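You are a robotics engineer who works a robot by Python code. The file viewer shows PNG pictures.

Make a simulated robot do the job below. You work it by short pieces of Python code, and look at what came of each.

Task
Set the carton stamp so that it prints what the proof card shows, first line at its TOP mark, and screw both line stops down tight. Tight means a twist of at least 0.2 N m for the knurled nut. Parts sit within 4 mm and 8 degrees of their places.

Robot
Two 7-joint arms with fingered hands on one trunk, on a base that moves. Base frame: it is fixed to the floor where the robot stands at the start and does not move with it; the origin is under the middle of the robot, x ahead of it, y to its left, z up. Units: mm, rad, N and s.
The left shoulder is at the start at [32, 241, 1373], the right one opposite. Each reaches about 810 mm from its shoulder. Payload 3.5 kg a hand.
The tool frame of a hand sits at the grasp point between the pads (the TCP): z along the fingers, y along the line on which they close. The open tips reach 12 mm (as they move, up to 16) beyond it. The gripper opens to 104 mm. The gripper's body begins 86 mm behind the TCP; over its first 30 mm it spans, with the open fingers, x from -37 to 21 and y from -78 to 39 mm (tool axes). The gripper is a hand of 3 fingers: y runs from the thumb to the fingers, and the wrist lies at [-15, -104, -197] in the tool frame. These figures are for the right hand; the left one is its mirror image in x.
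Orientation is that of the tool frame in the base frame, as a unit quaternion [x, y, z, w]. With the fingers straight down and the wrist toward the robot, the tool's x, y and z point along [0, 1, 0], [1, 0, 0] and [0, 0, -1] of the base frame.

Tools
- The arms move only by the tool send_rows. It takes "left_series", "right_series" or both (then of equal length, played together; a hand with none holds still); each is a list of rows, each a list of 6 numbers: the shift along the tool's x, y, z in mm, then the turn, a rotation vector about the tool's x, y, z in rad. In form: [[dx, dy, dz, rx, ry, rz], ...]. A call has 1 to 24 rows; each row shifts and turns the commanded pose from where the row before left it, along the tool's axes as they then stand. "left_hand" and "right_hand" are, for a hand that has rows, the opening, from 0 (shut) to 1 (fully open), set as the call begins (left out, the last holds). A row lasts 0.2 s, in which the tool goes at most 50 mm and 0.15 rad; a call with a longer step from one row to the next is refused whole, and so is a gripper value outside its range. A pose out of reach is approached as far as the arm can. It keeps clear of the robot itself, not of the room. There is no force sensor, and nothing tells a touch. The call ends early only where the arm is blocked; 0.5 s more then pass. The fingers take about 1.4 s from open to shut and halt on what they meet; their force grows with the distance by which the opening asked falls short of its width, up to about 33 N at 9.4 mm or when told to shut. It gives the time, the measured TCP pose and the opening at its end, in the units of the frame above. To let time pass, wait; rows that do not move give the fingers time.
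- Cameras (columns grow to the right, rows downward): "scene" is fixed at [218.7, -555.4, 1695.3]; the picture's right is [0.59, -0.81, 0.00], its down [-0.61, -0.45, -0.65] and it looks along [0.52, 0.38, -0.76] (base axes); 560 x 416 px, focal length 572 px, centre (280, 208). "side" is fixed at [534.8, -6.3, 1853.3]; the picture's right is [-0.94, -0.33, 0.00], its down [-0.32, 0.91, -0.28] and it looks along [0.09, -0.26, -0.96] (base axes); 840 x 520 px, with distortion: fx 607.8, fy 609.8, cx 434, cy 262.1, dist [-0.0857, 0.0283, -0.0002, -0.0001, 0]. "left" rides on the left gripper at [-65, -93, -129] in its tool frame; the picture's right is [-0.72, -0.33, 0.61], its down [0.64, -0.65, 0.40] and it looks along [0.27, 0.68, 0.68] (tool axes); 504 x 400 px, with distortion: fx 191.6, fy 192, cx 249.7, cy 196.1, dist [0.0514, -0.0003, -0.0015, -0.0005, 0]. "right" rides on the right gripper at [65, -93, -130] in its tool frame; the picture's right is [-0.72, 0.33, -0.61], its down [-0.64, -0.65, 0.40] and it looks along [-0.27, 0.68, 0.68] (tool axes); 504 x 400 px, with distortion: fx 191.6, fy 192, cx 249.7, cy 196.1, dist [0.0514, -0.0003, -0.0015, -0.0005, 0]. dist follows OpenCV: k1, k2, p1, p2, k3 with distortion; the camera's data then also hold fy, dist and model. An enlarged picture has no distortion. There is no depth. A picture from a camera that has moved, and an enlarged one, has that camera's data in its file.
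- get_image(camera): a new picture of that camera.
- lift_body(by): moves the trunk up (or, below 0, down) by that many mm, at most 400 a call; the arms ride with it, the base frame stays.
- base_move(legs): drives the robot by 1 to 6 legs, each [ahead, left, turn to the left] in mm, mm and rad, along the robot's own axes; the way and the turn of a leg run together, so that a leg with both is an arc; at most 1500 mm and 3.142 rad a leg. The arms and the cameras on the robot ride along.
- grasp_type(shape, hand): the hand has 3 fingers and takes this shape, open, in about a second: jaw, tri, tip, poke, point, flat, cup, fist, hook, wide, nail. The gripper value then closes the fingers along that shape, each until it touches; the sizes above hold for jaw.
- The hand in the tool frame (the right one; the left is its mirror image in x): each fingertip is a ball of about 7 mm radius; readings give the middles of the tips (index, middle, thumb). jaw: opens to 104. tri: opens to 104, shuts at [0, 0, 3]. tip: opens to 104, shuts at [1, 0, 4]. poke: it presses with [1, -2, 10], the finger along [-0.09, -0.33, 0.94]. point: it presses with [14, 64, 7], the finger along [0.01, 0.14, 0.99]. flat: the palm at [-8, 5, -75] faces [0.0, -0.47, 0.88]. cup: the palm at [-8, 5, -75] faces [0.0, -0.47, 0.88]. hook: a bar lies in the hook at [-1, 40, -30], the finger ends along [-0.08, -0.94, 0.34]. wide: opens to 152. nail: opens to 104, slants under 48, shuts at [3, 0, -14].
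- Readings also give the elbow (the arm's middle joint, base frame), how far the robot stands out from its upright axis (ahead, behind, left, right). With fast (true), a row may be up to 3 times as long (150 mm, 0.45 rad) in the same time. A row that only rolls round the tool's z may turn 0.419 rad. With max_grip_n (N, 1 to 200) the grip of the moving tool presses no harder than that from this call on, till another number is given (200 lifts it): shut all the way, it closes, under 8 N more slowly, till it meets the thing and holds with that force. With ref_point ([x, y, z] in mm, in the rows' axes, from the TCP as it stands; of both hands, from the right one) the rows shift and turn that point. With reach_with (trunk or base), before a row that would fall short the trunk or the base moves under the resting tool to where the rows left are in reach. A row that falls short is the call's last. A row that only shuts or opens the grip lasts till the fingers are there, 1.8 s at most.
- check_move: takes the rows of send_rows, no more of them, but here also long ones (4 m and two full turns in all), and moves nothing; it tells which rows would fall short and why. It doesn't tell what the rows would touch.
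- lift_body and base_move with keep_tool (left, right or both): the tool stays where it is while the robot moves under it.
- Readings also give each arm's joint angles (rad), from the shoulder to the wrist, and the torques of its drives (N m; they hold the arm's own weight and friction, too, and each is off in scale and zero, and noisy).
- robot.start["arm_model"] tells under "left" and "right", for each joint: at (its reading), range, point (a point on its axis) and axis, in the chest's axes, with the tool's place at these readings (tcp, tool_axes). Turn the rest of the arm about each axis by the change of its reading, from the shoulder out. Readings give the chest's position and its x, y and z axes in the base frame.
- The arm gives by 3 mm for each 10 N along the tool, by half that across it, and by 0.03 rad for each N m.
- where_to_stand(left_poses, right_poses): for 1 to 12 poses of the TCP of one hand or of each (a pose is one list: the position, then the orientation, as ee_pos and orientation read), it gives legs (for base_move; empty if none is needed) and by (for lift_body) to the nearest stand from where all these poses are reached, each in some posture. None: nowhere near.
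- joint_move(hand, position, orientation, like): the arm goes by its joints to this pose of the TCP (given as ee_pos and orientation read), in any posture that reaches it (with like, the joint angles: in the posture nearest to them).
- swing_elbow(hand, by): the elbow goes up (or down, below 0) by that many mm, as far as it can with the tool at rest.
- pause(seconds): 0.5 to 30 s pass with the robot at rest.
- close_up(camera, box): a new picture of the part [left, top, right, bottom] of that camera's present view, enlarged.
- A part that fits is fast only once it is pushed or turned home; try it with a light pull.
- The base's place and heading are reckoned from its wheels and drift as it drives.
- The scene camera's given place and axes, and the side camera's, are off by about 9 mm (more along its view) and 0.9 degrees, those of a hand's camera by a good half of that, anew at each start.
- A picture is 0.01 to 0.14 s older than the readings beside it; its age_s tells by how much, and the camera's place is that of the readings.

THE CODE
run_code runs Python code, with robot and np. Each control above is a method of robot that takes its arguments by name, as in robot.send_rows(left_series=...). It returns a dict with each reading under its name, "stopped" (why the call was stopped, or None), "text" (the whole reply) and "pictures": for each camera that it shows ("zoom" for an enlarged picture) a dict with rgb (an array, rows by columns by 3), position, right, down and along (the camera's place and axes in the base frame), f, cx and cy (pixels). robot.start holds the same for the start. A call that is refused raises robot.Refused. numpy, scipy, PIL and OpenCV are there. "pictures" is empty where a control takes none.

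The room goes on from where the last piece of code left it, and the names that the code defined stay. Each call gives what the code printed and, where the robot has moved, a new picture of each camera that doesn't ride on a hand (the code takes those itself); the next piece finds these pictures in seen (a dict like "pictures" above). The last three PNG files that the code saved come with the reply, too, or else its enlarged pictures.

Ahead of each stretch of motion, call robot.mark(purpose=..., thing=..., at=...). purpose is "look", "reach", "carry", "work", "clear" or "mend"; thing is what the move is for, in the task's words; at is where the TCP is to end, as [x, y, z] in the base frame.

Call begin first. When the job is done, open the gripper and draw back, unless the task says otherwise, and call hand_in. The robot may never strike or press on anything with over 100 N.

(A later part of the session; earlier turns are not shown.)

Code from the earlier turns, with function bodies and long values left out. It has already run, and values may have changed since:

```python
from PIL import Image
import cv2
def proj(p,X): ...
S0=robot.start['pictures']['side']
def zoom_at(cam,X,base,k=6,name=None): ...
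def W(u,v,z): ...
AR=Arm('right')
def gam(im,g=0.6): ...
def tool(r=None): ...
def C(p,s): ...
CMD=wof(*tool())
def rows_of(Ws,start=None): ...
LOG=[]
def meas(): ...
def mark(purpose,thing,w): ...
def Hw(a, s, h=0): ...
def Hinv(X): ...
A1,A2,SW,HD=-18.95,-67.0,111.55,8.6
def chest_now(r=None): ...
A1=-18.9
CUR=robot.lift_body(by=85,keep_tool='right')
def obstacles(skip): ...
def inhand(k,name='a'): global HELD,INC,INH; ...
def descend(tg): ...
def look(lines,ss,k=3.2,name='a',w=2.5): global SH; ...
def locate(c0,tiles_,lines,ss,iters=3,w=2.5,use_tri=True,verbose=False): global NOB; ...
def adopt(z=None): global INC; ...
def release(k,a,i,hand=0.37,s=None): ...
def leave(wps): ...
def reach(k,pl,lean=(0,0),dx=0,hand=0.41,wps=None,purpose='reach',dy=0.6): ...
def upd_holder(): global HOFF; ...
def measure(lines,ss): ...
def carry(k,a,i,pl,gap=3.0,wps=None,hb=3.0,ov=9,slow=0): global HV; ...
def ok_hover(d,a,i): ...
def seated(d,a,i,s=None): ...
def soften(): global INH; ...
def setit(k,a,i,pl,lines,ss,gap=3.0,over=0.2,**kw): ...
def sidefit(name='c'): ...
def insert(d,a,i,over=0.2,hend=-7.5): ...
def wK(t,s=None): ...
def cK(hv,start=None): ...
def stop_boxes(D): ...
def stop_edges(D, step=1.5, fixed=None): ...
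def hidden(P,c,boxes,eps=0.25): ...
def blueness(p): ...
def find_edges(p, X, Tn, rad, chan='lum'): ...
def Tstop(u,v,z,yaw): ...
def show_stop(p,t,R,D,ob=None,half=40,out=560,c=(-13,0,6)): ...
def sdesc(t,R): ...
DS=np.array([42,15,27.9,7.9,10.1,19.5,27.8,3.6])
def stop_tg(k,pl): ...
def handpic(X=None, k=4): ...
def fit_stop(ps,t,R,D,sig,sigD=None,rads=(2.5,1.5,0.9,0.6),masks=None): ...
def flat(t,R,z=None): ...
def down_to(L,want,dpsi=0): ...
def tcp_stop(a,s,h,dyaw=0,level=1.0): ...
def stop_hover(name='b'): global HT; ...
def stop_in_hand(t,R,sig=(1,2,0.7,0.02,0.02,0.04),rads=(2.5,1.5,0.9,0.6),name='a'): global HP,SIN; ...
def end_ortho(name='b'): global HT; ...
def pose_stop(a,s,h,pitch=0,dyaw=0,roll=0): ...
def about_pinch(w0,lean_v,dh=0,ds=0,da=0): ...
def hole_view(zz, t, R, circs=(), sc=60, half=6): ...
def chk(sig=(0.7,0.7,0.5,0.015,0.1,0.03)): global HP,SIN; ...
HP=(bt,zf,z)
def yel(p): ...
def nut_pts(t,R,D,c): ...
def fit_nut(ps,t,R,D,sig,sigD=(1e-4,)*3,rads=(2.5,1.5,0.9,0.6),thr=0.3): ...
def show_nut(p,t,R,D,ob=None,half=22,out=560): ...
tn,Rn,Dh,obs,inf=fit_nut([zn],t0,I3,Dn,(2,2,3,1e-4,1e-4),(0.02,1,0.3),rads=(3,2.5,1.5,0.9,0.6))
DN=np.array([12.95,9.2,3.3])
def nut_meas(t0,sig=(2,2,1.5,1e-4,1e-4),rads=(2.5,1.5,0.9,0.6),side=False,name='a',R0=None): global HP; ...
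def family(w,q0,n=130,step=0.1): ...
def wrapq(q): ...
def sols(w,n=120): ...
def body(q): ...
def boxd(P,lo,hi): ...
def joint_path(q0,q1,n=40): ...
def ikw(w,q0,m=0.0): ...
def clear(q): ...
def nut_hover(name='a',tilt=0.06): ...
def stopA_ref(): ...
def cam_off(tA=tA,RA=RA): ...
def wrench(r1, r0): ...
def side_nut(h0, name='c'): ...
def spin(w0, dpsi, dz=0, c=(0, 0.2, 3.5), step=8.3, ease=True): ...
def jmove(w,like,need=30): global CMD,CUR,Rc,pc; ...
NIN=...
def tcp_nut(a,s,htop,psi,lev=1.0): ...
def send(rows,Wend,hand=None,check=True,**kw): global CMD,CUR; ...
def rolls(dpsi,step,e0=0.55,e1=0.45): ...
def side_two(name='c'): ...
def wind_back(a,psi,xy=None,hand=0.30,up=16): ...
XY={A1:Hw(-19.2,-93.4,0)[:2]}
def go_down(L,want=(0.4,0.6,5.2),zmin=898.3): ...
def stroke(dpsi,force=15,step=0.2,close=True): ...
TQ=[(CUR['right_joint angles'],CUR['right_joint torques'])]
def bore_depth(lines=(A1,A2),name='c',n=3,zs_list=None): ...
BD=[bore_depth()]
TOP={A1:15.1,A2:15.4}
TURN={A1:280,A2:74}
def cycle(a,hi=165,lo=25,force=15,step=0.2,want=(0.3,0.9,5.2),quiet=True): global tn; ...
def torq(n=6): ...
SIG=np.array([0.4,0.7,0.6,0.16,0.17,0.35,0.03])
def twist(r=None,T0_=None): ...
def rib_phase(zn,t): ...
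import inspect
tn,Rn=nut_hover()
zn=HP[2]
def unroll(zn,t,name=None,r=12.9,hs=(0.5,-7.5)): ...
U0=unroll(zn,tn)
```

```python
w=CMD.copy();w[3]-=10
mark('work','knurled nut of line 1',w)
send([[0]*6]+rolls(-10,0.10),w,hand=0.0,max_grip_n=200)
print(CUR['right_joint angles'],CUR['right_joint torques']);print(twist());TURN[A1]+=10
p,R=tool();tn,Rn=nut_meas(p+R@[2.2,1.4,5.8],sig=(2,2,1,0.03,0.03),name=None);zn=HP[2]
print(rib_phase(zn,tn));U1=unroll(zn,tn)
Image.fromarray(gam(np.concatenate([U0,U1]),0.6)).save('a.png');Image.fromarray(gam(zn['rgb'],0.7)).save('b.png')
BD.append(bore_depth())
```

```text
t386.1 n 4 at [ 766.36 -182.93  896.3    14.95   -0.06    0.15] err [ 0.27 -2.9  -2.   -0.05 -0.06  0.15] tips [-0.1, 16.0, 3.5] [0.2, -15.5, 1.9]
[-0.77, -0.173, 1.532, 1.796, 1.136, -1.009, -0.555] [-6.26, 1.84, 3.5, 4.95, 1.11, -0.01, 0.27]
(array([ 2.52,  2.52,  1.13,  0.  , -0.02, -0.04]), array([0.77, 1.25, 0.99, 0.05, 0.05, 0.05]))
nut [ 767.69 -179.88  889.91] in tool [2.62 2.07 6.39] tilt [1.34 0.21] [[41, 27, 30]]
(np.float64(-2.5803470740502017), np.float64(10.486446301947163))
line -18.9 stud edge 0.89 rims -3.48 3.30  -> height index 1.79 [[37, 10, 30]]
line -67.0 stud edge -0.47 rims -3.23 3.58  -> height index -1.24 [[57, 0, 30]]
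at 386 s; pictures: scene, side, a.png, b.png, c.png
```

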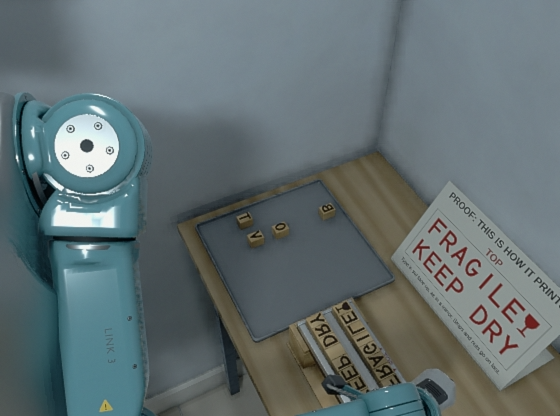

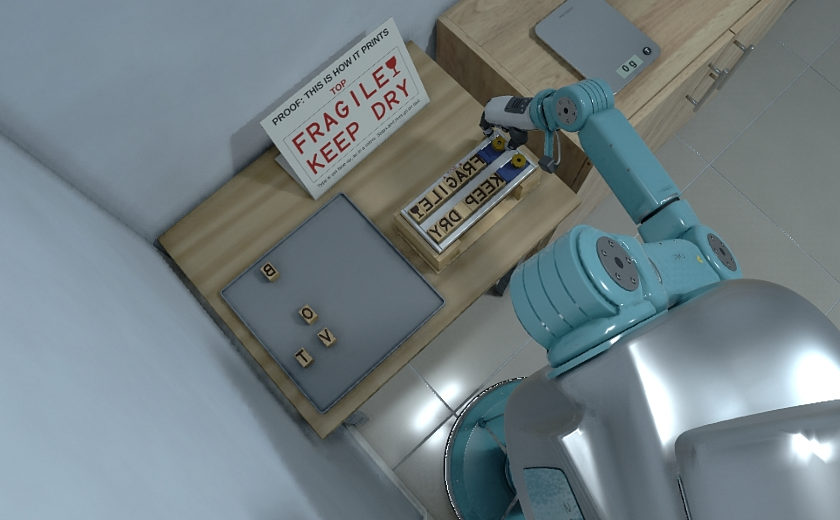

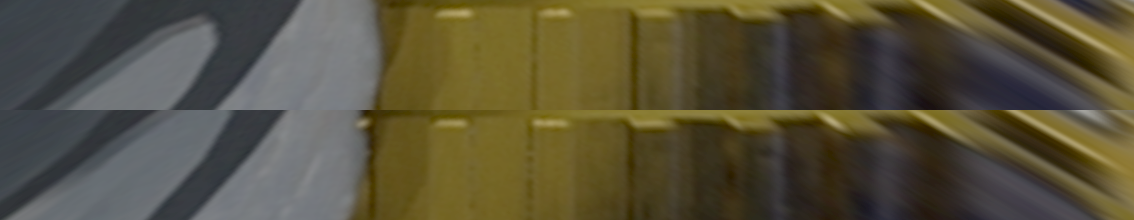

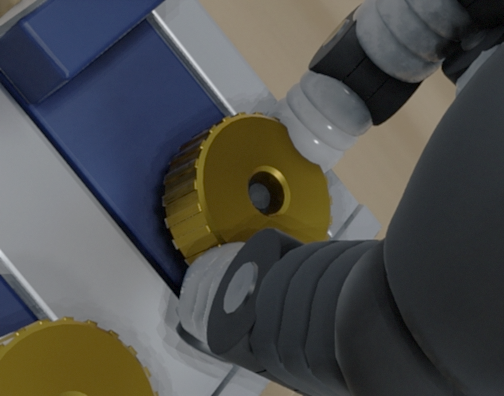

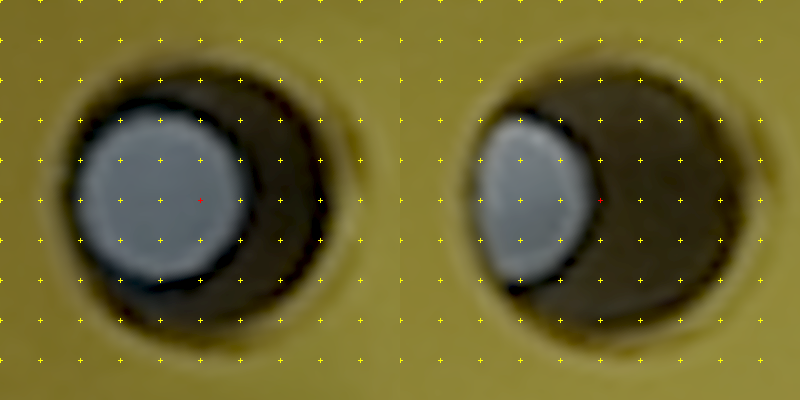

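```python
print(DN)
RP=[];UU=[]
def look_nut(guess=(0.3,1.2,5.7)):
    global tn
    p,R=tool();tn,Rn=nut_meas(p+R@np.array(guess),sig=(2,2,1,0.03,0.03),name=None);zn=HP[2]
    ph=rib_phase(zn,tn);UU.append(unroll(zn,tn));RP.append((CMD[3],ph[0],ph[1],CUR['right_joint angles'],CUR['right_joint torques']))
    print('   psi %.0f phase %.1f amp %.1f'%RP[-1][:3],*RP[-1][3:]);return R.T@(tn-p),ph[0]
def regrip(a,hi,want=(0.3,0.9,5.2)):
    global tn
    wind_back(a,hi,CMD[:2] if np.linalg.norm(CMD[:2]-XY[a])<4 else XY[a])
    tn,Rn=nut_meas(W(*Hw(a-1,-93.3,TOP[a])),sig=(2,2,1.0,0.02,0.02),name='b');p,R=tool();go_down(R.T@(tn-p),want)
mark('work','knurled nut of line 1',[766,-181,898.3])
regrip(A1,167)
stroke(-47,20,0.2);TURN[A1]+=47
L,ph=look_nut()
stroke(-47,20,0.2,close=False);TURN[A1]+=47
L,ph2=look_nut(L)
Image.fromarray(gam(np.concatenate(UU[-2:]),0.6)).save('a.png');Image.fromarray(gam(HP[2]['rgb'],0.7)).save('b.png')
```

```text
[12.95  9.2   3.3 ]
t389.6 n 11 at [ 766.7  -179.7   913.1   167.35    0.07    0.09] err [ 0.61  0.33 -1.2   0.35  0.07  0.09] tips [0.4, 24.2, 3.5] [0.0, -24.0, 3.5]
nut [ 764.87 -180.33  890.98] in tool [ 0.97  1.63 22.12] tilt [-1.55  0.03] [[62, 38, 30]]
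move [ -0.88  -0.52 -16.92] z 898.3
t390.5 n 3 at [ 763.58 -180.43  898.3   167.09   -0.09    0.07] err [-1.63  0.12  0.    0.09 -0.09  0.07] w 33.2 [0.4, 24.2, 3.5] [0.0, -24.0, 3.5]
t393.4 n 7 at [ 763.55 -181.01  897.9   120.11    0.1     0.06] err [-1.66 -0.46 -0.4   0.11  0.1   0.06] tips [0.5, 14.2, 3.2] [7.7, -16.1, 1.6]
nut [ 765.26 -181.18  892.17] in tool [-1.41 -1.    5.72] tilt [-0.19 -0.85] [[21, 10, 13]]
   psi 120 phase -0.5 amp 2.5 [-0.956, 0.438, 1.29, 1.1, 1.613, -1.763, -2.283] [-8.54, 6.2, 5.56, 2.64, 0.62, 0.09, -0.05]
t395.1 n 6 at [ 763.98 -179.89  895.6    73.29    0.11    0.01] err [-1.24  0.67 -2.7   0.29  0.11  0.01] tips [1.1, 14.0, 3.7] [4.3, -15.8, 1.8]
nut [ 767.62 -181.22  890.12] in tool [-3.88 -0.22  5.48] tilt [0.28 1.36] [[27, 12, 16]]
   psi 73 phase 4.8 amp 5.1 [-0.902, 0.154, 1.461, 1.349, 1.628, -1.452, -1.623] [-9.2, 5.16, 6.81, 2.9, 0.53, 1.12, -0.16]
at 395 s; pictures: scene, side, a.png, b.png
```

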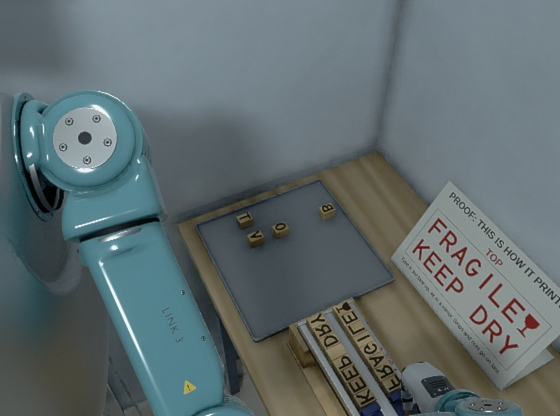

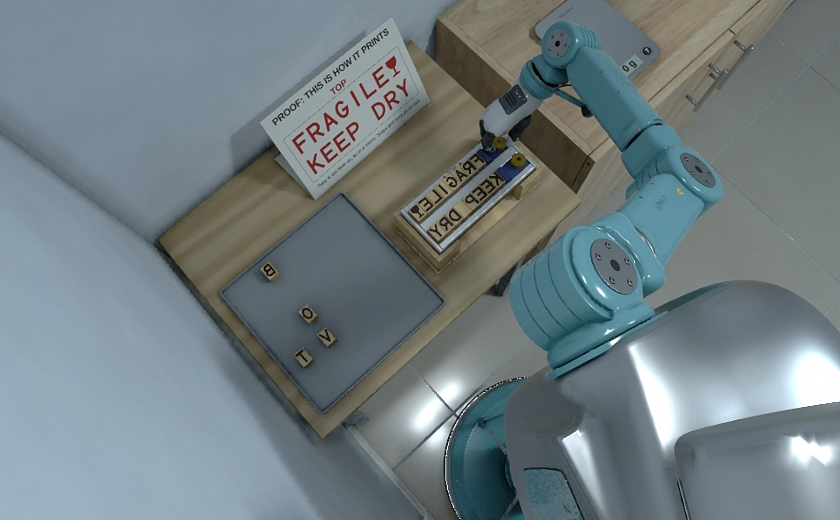

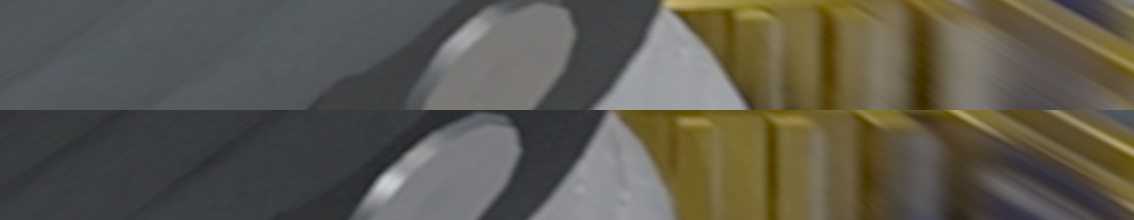

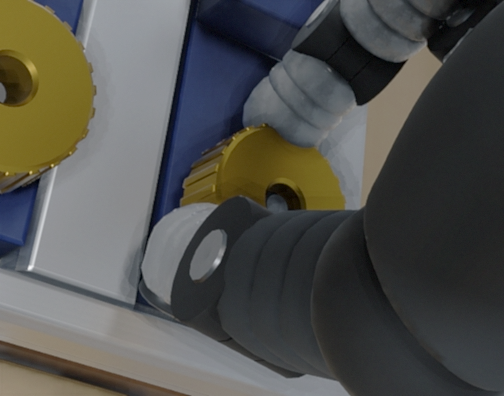

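```python
r=CUR;pc_,Rc_=chest_now(r);p_,R_,ps,ax=AR.fk(np.array(r['right_joint angles']));p_=p_+R_@[0,0,3.5];J=np.r_[np.cross(ax,(p_-ps)/1000).T,ax.T]
print(np.round(J.T@np.kron(np.eye(2),R_),3))
print(CUR['right_fingertips'],CUR['right_grip_width'])
zs=C(zoom_at('side',W(*Hw(-30,-94,10)),C(S0,'side'),6),'side')
Image.fromarray(gam(zs['rgb'],0.75)).save('a.png')
bt,zf,inf=handpic();Image.fromarray(gam(bt['rgb'],0.7)).resize((1008,800),Image.LANCZOS).save('b.png')
print(bore_depth())
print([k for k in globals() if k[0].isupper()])
```

```text
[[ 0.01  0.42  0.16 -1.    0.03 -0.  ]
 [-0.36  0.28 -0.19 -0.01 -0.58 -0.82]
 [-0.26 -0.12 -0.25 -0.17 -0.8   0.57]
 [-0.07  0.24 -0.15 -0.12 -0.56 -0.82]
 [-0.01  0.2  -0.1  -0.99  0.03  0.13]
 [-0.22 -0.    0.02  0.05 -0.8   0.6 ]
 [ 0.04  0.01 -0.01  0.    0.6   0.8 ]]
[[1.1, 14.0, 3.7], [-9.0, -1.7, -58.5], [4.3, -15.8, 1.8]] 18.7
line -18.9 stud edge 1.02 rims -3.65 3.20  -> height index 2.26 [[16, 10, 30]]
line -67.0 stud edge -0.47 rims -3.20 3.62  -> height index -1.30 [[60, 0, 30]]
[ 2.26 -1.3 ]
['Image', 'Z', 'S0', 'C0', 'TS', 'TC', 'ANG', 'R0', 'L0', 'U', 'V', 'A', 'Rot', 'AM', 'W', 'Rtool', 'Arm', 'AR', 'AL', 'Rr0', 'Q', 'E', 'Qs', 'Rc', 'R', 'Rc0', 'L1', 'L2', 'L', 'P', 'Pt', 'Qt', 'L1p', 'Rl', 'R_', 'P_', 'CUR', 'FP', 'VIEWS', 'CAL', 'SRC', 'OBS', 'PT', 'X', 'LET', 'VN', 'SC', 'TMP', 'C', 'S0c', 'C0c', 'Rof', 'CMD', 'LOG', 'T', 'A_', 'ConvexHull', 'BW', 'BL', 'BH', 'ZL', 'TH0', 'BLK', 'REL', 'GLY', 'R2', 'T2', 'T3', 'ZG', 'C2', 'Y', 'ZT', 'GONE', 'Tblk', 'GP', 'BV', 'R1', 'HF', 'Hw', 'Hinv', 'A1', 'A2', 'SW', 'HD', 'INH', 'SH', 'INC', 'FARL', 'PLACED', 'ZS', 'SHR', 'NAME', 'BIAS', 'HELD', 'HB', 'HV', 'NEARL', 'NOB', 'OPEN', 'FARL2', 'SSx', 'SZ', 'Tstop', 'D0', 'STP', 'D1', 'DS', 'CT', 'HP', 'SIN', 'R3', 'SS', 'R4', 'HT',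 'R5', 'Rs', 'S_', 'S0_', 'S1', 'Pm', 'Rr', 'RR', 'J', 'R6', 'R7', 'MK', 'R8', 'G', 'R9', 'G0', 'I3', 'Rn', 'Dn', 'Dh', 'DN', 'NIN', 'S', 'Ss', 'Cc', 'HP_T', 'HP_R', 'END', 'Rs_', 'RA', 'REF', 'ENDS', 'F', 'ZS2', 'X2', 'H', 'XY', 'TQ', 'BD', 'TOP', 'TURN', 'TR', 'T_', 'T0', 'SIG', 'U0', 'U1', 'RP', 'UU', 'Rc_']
at 395 s; pictures: a.png, b.png, c.png
```

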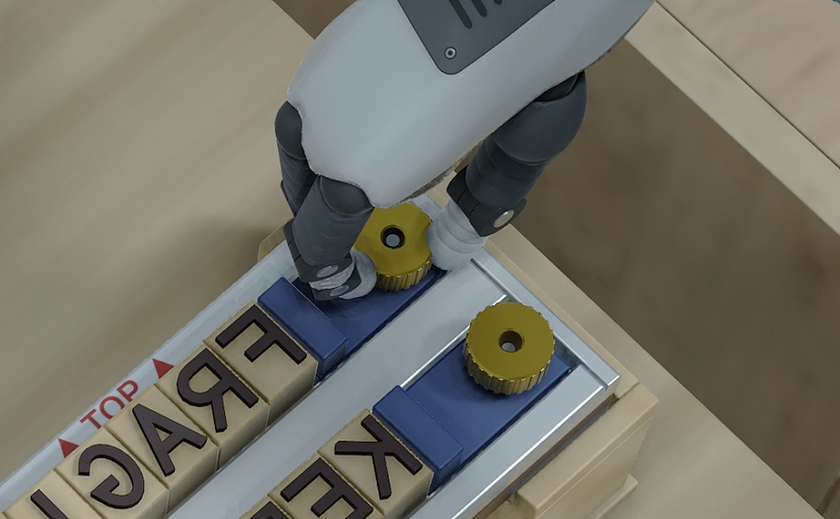

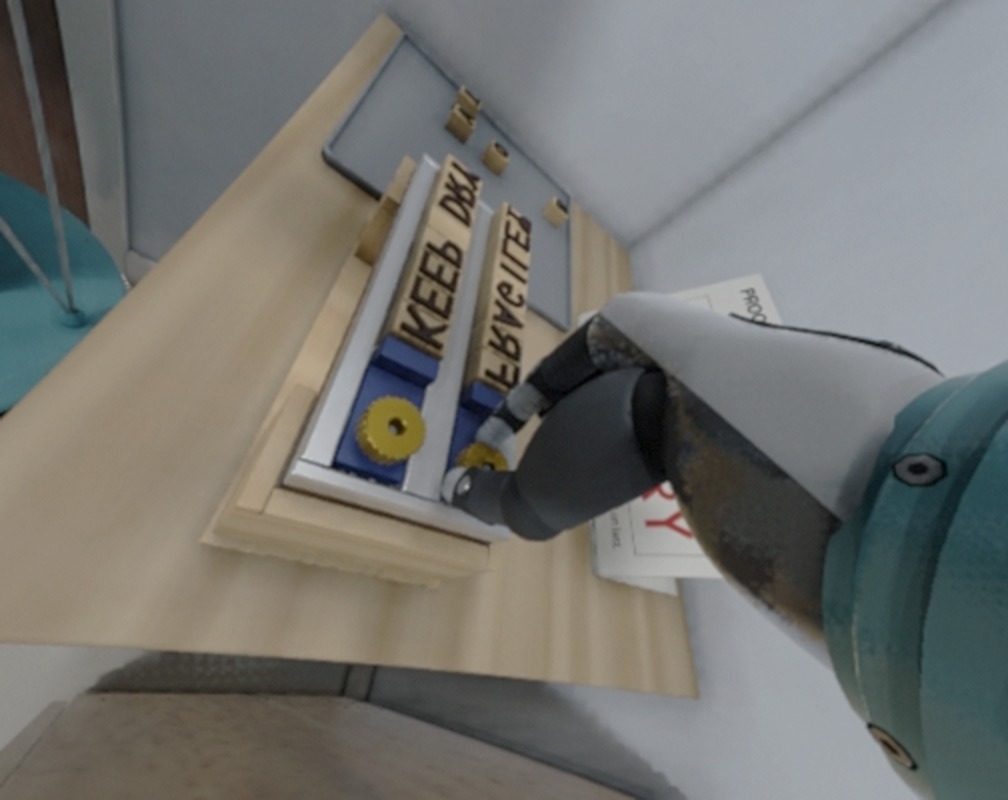

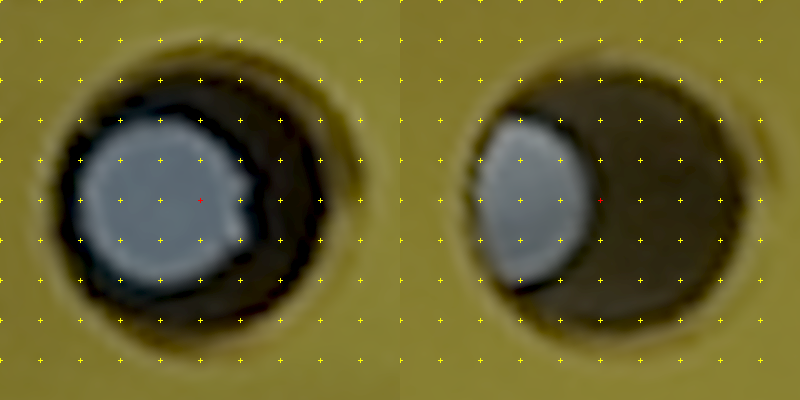

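```python
print('DS',DS,'HD',HD,'Dh',Dh)
print(CMD,meas(),Hinv(meas()[:3]))
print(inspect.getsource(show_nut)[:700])
# side-camera position of the nut and fingertips
zs=C(zoom_at('side',W(*Hw(-19,-94,10)),C(S0,'side'),6),'side');p,R=tool()
im=np.ascontiguousarray(gam(zs['rgb'],0.7))
for tp in np.array(CUR['right_fingertips'])[[0,2]]:
    q=proj(zs,p+R@tp);rr=7*zs['f']/((p-zs['position'])@zs['along']);cv2.circle(im,tuple(int(x) for x in q),int(rr),(255,0,0),1)
c=proj(zs,p).astype(int);A_im=Image.fromarray(im[c[1]-130:c[1]+130,c[0]-160:c[0]+160]).resize((960,780),Image.BICUBIC);A_im.save('a.png')
bt,zf,inf=handpic();zn=zf(p+R@[0,0,6],6);im=np.ascontiguousarray(gam(zn['rgb'],0.7))
for tp in np.array(CUR['right_fingertips'])[[0,2]]:
    X=p+R@tp;q=proj(zn,X);rr=7*zn['f']/((X-zn['position'])@zn['along']);cv2.circle(im,tuple(int(x) for x in q),int(rr),(255,0,0),1)
Image.fromarray(im).resize((1008,800),Image.BICUBIC).save('b.png')
```

```text
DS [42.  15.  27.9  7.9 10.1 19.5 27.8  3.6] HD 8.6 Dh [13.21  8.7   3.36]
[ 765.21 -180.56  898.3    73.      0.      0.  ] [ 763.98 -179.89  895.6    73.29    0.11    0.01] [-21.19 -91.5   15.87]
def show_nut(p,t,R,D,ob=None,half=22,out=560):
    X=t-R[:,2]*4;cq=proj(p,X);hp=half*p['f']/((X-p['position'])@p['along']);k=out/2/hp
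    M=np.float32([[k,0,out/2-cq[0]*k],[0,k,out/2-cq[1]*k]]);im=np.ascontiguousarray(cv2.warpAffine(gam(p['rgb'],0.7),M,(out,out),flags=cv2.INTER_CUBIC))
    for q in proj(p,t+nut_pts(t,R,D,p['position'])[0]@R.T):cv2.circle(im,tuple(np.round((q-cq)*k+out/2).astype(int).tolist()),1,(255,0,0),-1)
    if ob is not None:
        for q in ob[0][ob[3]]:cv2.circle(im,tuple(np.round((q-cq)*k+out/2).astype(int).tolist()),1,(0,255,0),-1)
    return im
at 395 s; pictures: a.png, b.png
```

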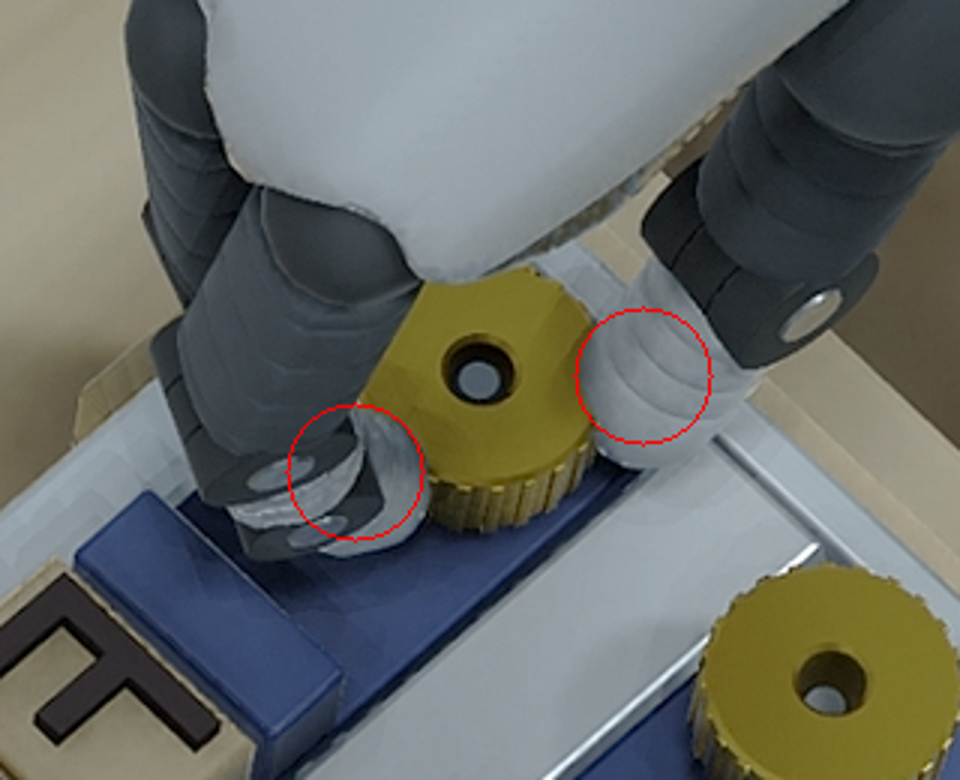

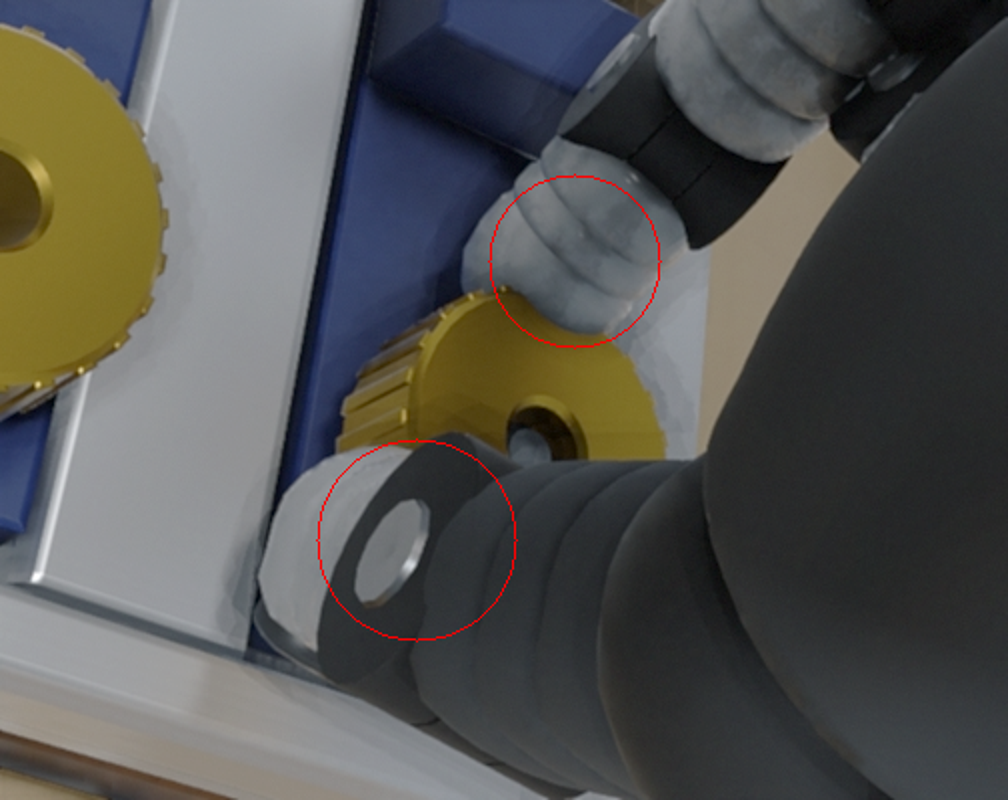

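```python
def axes2(psi):
    c,s=np.cos(np.radians(psi)),np.sin(np.radians(psi));return np.array([[-s,c],[c,s]])   # columns: tool x, tool y in (u,v)
def turn_about(dpsi,off,force,close=True,step=0.145,ease=(0.6,0.5)):
    c=CMD[:2]+axes2(CMD[3])@np.array(off);rs=rolls(dpsi,step,*ease);Ws=[CMD.copy()] if close else [];ps=CMD[3]
    for r in rs:
        ps-=np.degrees(r[5]);w=CMD.copy();w[3]=ps;w[:2]=c-axes2(ps)@np.array(off);Ws.append(w)
    send(rows_of(Ws),Ws[-1],hand=0.0,max_grip_n=force)
def wind_back2(psi,xy,first=(0,0),hand=0.30,up=16):
    w0=CMD+[first[0],first[1],0,0,0,0];w1=w0+[0,0,up*0.45,0,0,0];w2=CMD+[0,0,up,7,0,0];w2[:2]=xy;w1[:2]+=0.3*(w2[:2]-w0[:2])
    rows=list(rows_of([w0,w1,w2]))+rolls(psi-w2[3],0.40,0.6,0.4);w3=w2.copy();w3[3]=psi
    send(rows,w3,hand=hand)
WANT=(1.3,0.7,4.8)
mark('work','knurled nut of line 1',[766,-181,898])
wind_back2(167,np.array([766.3,-181.6]),first=(1.5,-1.3))
tn,Rn=nut_meas(W(*Hw(A1-0.5,-93.3,12.0)),sig=(2,2,1.0,0.02,0.02),name='b');p,R=tool();go_down(R.T@(tn-p),WANT,zmin=897.8)
L,ph=look_nut(WANT)
Image.fromarray(gam(HP[2]['rgb'],0.7)).save('a.png')
```

```text
t397.1 n 8 at [ 766.3  -181.94  912.6   167.5     0.18   -0.14] err [-0.   -0.34 -1.7   0.5   0.18 -0.14] tips [-0.3, 22.6, 4.1] [0.9, -24.0, 2.3]
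nut [ 766.49 -181.01  890.46] in tool [-0.92 -0.06 22.14] tilt [-1.51 -0.54] [[56, 38, 30]]
move [  1.17   2.04 -17.34] z 897.8
t397.9 n 3 at [ 767.82 -179.9   897.2   167.24    0.18   -0.14] err [ 0.35 -0.34 -0.6   0.24  0.18 -0.14] w 33.4 [-0.3, 22.6, 4.1] [0.9, -24.0, 2.3]
nut [ 766.24 -182.08  891.7 ] in tool [2.48 1.04 5.5 ] tilt [-1.16 -1.04] [[64, 42, 30]]
   psi 167 phase -5.8 amp 12.2 [-1.016, 0.592, 1.072, 1.18, 1.45, -1.861, -2.833] [-6.58, 4.73, 4.56, 1.42, 0.17, -0.51, 0.11]
at 398 s; pictures: scene, side, b.png, a.png
```

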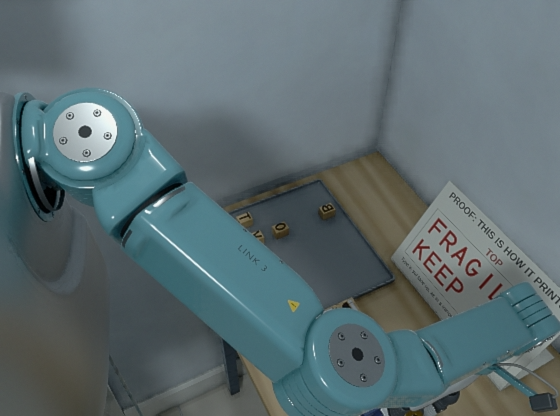

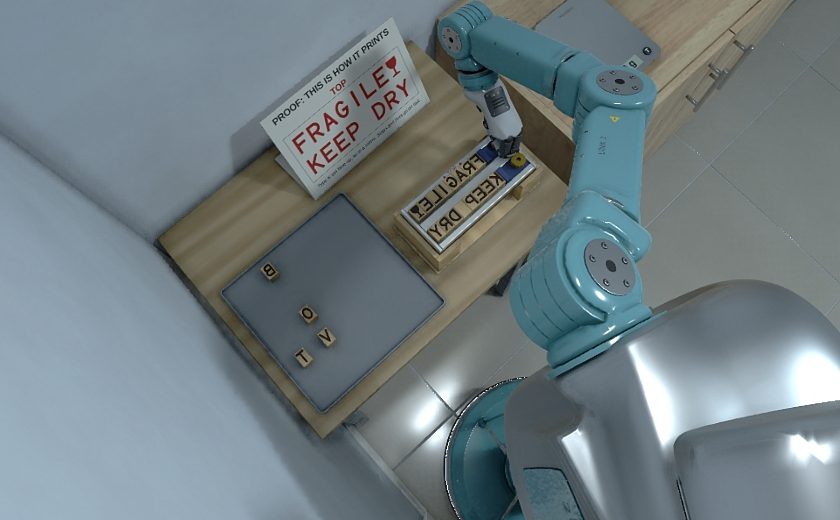

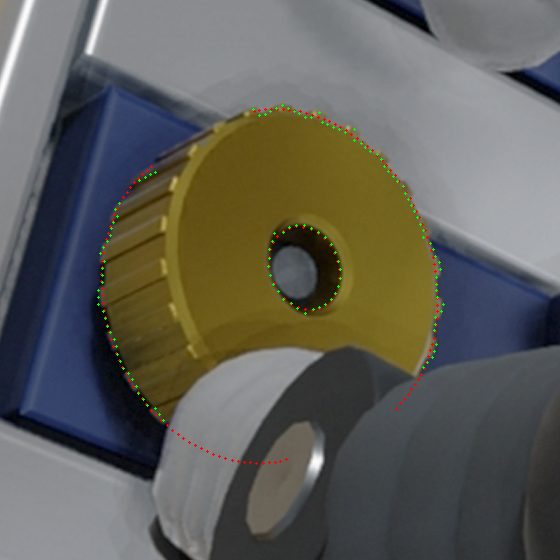

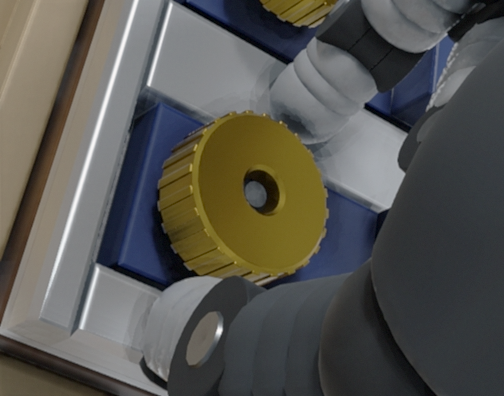

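```python
def turn_about(dpsi,off,force,close=True,step=0.145,ease=(0.6,0.5),pre=(0,0)):
    w0=CMD.copy();w0[:2]+=axes2(CMD[3])@np.array(pre)
    c=w0[:2]+axes2(w0[3])@np.array(off);rs=rolls(dpsi,step,*ease);Ws=[w0,w0.copy()] if close and np.any(pre) else [w0] if close else [];ps=w0[3]
    for r in rs:
        ps-=np.degrees(r[5]);w=w0.copy();w[3]=ps;w[:2]=c-axes2(ps)@np.array(off);Ws.append(w)
    rows=rows_of(Ws)
    if close and np.any(pre):rows[1]=[0]*6
    elif close:rows[0]=[0]*6
    send(rows,Ws[-1],hand=0.0,max_grip_n=force)
turn_about(-62,(1.7,0),16,pre=(0.5,0));TURN[A1]+=62
L,ph=look_nut((2,1,5.7))
Image.fromarray(gam(np.concatenate(UU[-2:]),0.6)).save('a.png');Image.fromarray(gam(HP[2]['rgb'],0.7)).save('b.png')
```

```text
t401.0 n 11 at [ 771.1  -180.55  896.9   105.3     0.04   -0.11] err [ 2.48  0.71 -0.9   0.3   0.04 -0.11] tips [0.5, 14.9, 3.6] [-0.5, -16.2, 1.7]
nut [ 767.59 -180.82  890.88] in tool [3.46 0.65 6.03] tilt [0.58 1.24] [[46, 35, 30]]
   psi 105 phase 1.2 amp 8.8 [-0.93, 0.377, 1.363, 1.117, 1.63, -1.695, -2.096] [-9.63, 3.36, 4.46, 1.81, 0.24, -0.73, 0.21]
at 401 s; pictures: scene, side, a.png, b.png
```

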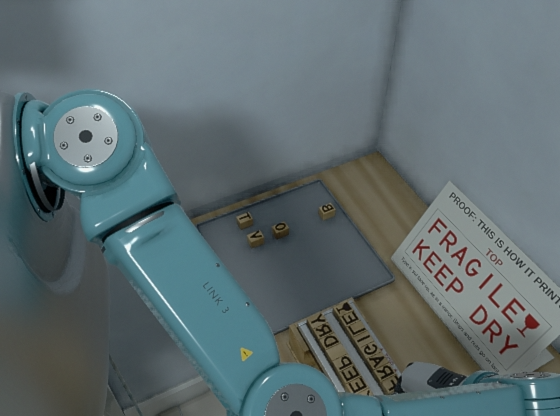

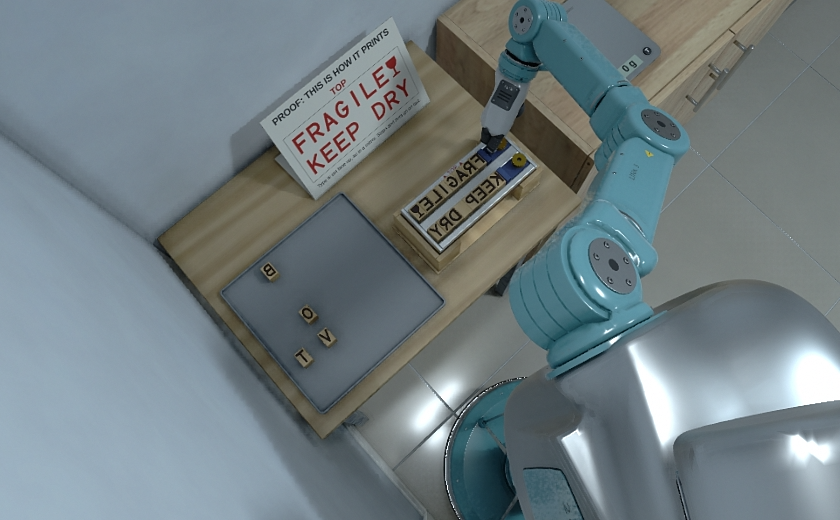

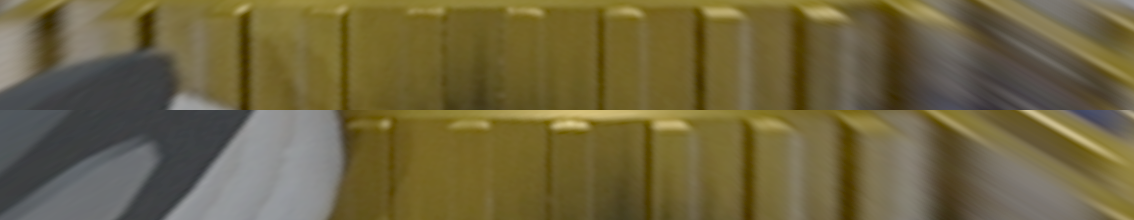

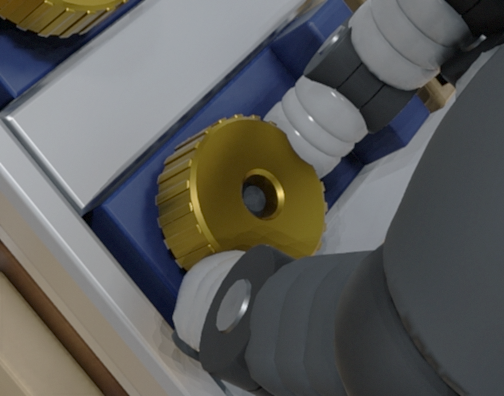

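```python
turn_about(-37.5,(2.2,0),16,close=False,pre=(0.8,0));TURN[A1]+=37.5
L,ph=look_nut((3,1,6))
Image.fromarray(gam(np.concatenate(UU[-3:]),0.6)).save('a.png');Image.fromarray(gam(HP[2]['rgb'],0.7)).save('b.png')
print(bore_depth())
```

```text
t402.7 n 6 at [ 770.75 -183.11  897.3    67.54   -0.23    0.1 ] err [ 3.   -0.23 -0.5   0.04 -0.23  0.1 ] tips [2.7, 15.2, 4.2] [-0.5, -16.2, 1.7]
nut [ 768.05 -180.99  890.47] in tool [3.33 0.93 6.82] tilt [ 1.23 -0.08] [[49, 37, 29]]
   psi 67 phase -1.8 amp 10.9 [-0.885, 0.131, 1.487, 1.368, 1.606, -1.412, -1.55] [-9.94, 1.08, 4.15, 2.56, 0.5, -1.49, 0.32]
line -18.9 stud edge 1.09 rims -3.65 3.15  -> height index 2.45 [[37, 12, 30]]
line -67.0 stud edge -0.42 rims -3.25 3.58  -> height index -1.11 [[57, 0, 29]]
[ 2.45 -1.11]
at 403 s; pictures: scene, side, a.png, b.png, c.png
```

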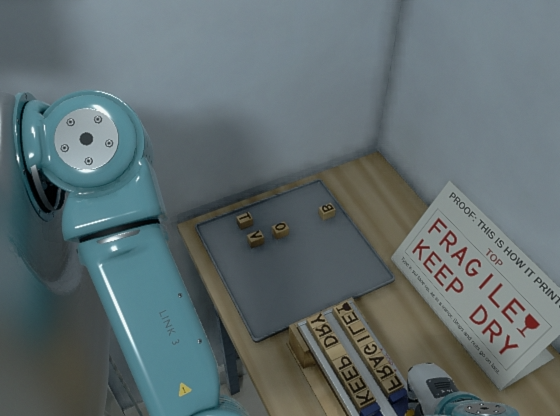

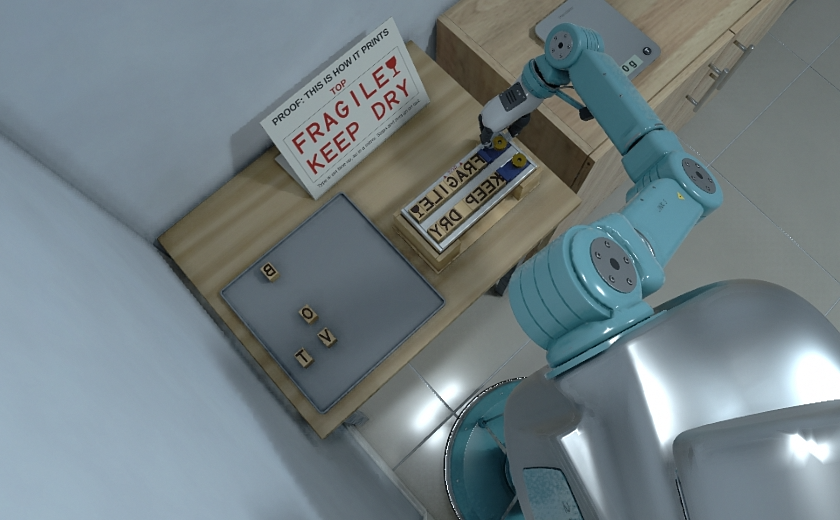

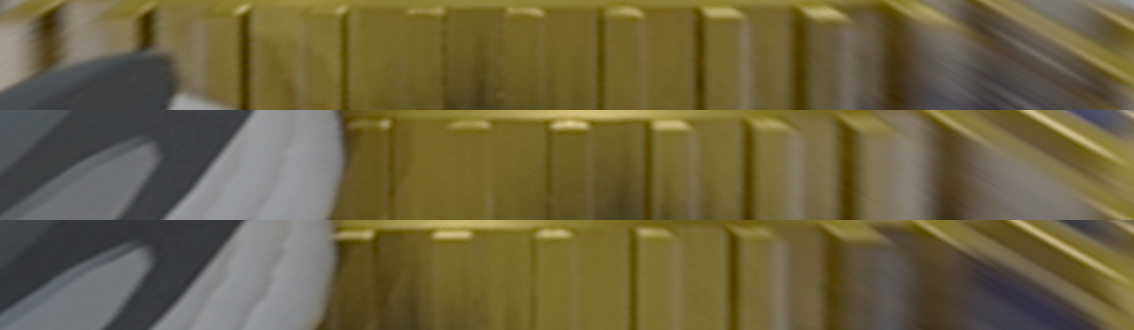

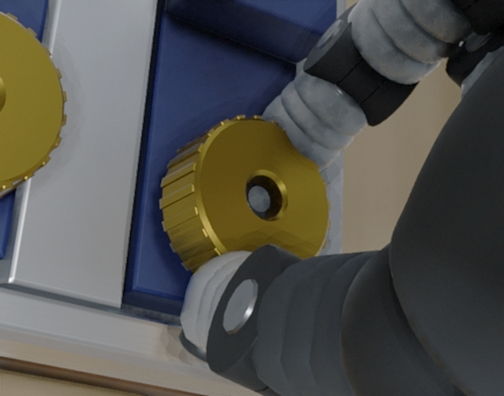

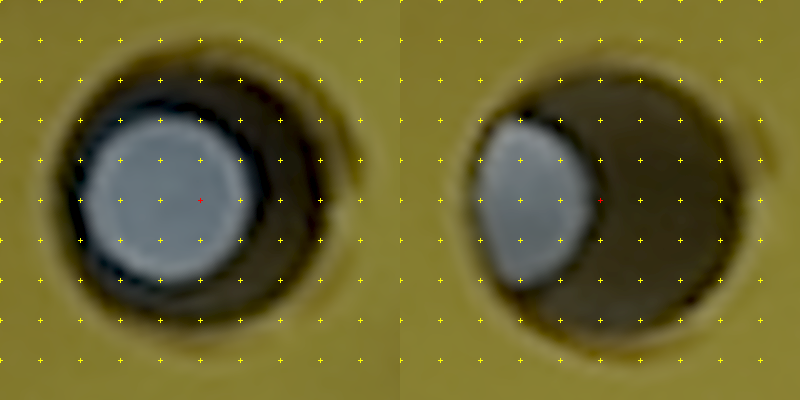

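```python
turn_about(-42.5,(2.2,0),16,close=False,pre=(1.0,0));TURN[A1]+=42.5
L,ph=look_nut((3,1,6.5));print(twist())
Image.fromarray(gam(np.concatenate(UU[-3:]),0.6)).save('a.png');Image.fromarray(gam(HP[2]['rgb'],0.7)).save('b.png')
BD.append(bore_depth())
```

```text
t404.6 n 7 at [ 768.71 -186.32  896.1    25.27   -0.25   -0.04] err [ 2.99 -2.67 -1.7   0.27 -0.25 -0.04] tips [-0.4, 15.1, 4.3] [-0.5, -16.2, 1.7]
nut [ 768.86 -182.74  889.13] in tool [3.19 1.64 6.97] tilt [1.53 0.08] [[49, 28, 30]]
   psi 25 phase -3.1 amp 10.5 [-0.806, -0.126, 1.527, 1.712, 1.297, -1.052, -0.794] [-7.81, 0.7, 3.58, 3.75, 0.91, -0.77, 0.33]
(array([ 2.48, -1.61,  0.76,  0.  , -0.  ,  0.09]), array([0.88, 1.1 , 0.99, 0.05, 0.05, 0.06]))
line -18.9 stud edge 1.23 rims -3.55 3.25  -> height index 2.52 [[38, 10, 29]]
line -67.0 stud edge -0.41 rims -3.25 3.55  -> height index -1.07 [[56, 0, 29]]
at 405 s; pictures: scene, side, a.png, b.png, c.png
```

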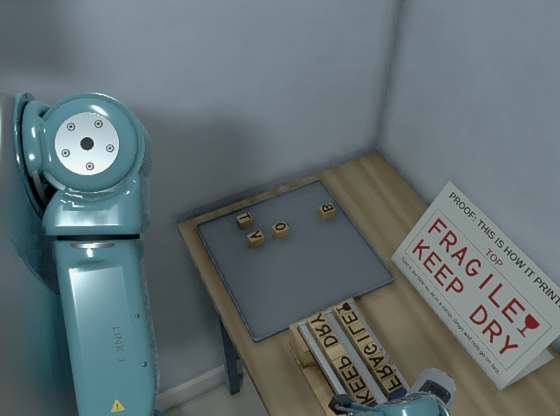

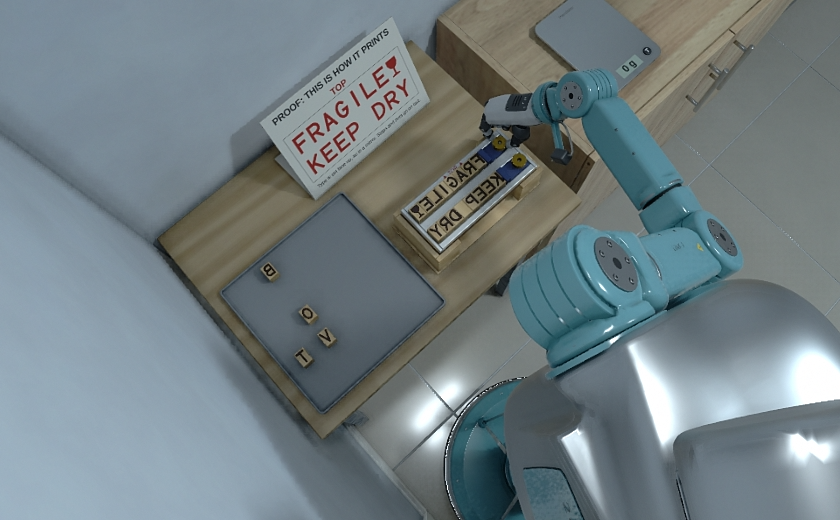

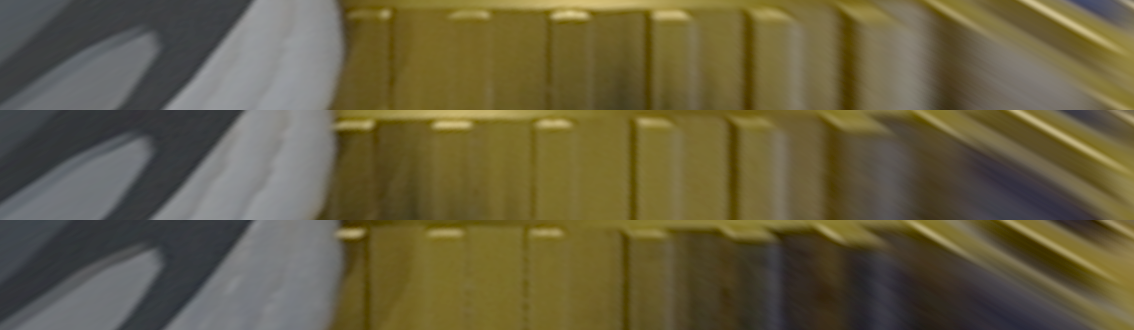

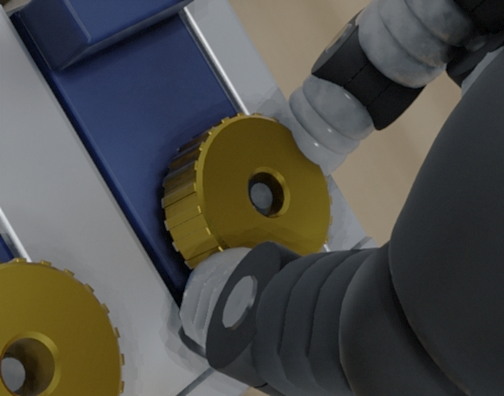

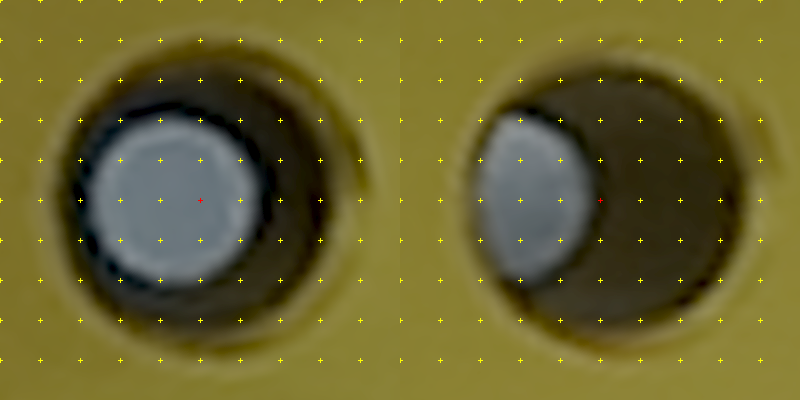

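```python
turn_about(-10,(2.2,0),28,close=True,step=0.1);TURN[A1]+=10
L,ph=look_nut((3,1.5,7));print(twist())
Image.fromarray(gam(np.concatenate(UU[-3:]),0.6)).save('a.png');Image.fromarray(gam(HP[2]['rgb'],0.7)).save('b.png')
BD.append(bore_depth(name=None))
```

```text
t405.6 n 4 at [ 767.1  -186.49  895.4    15.52   -0.06    0.15] err [ 1.74 -2.71 -2.4   0.52 -0.06  0.15] tips [-0.4, 15.1, 4.3] [-0.2, -15.8, 1.7]
nut [ 768.27 -181.68  887.99] in tool [4.34 2.41 7.4 ] tilt [1.4  0.04] [[48, 30, 30]]
   psi 15 phase -3.8 amp 9.3 [-0.777, -0.168, 1.532, 1.782, 1.157, -1.009, -0.576] [-7.91, 0.33, 4.19, 3.86, 0.64, -0.47, 0.3]
(array([ 1.18, -1.53,  0.23,  0.  , -0.01,  0.11]), array([0.78, 1.24, 0.99, 0.05, 0.05, 0.05]))
line -18.9 stud edge 1.13 rims -3.65 3.20  -> height index 2.48 [[35, 13, 30]]
line -67.0 stud edge -0.44 rims -3.30 3.58  -> height index -1.11 [[58, 0, 29]]
at 406 s; pictures: scene, side, a.png, b.png
```

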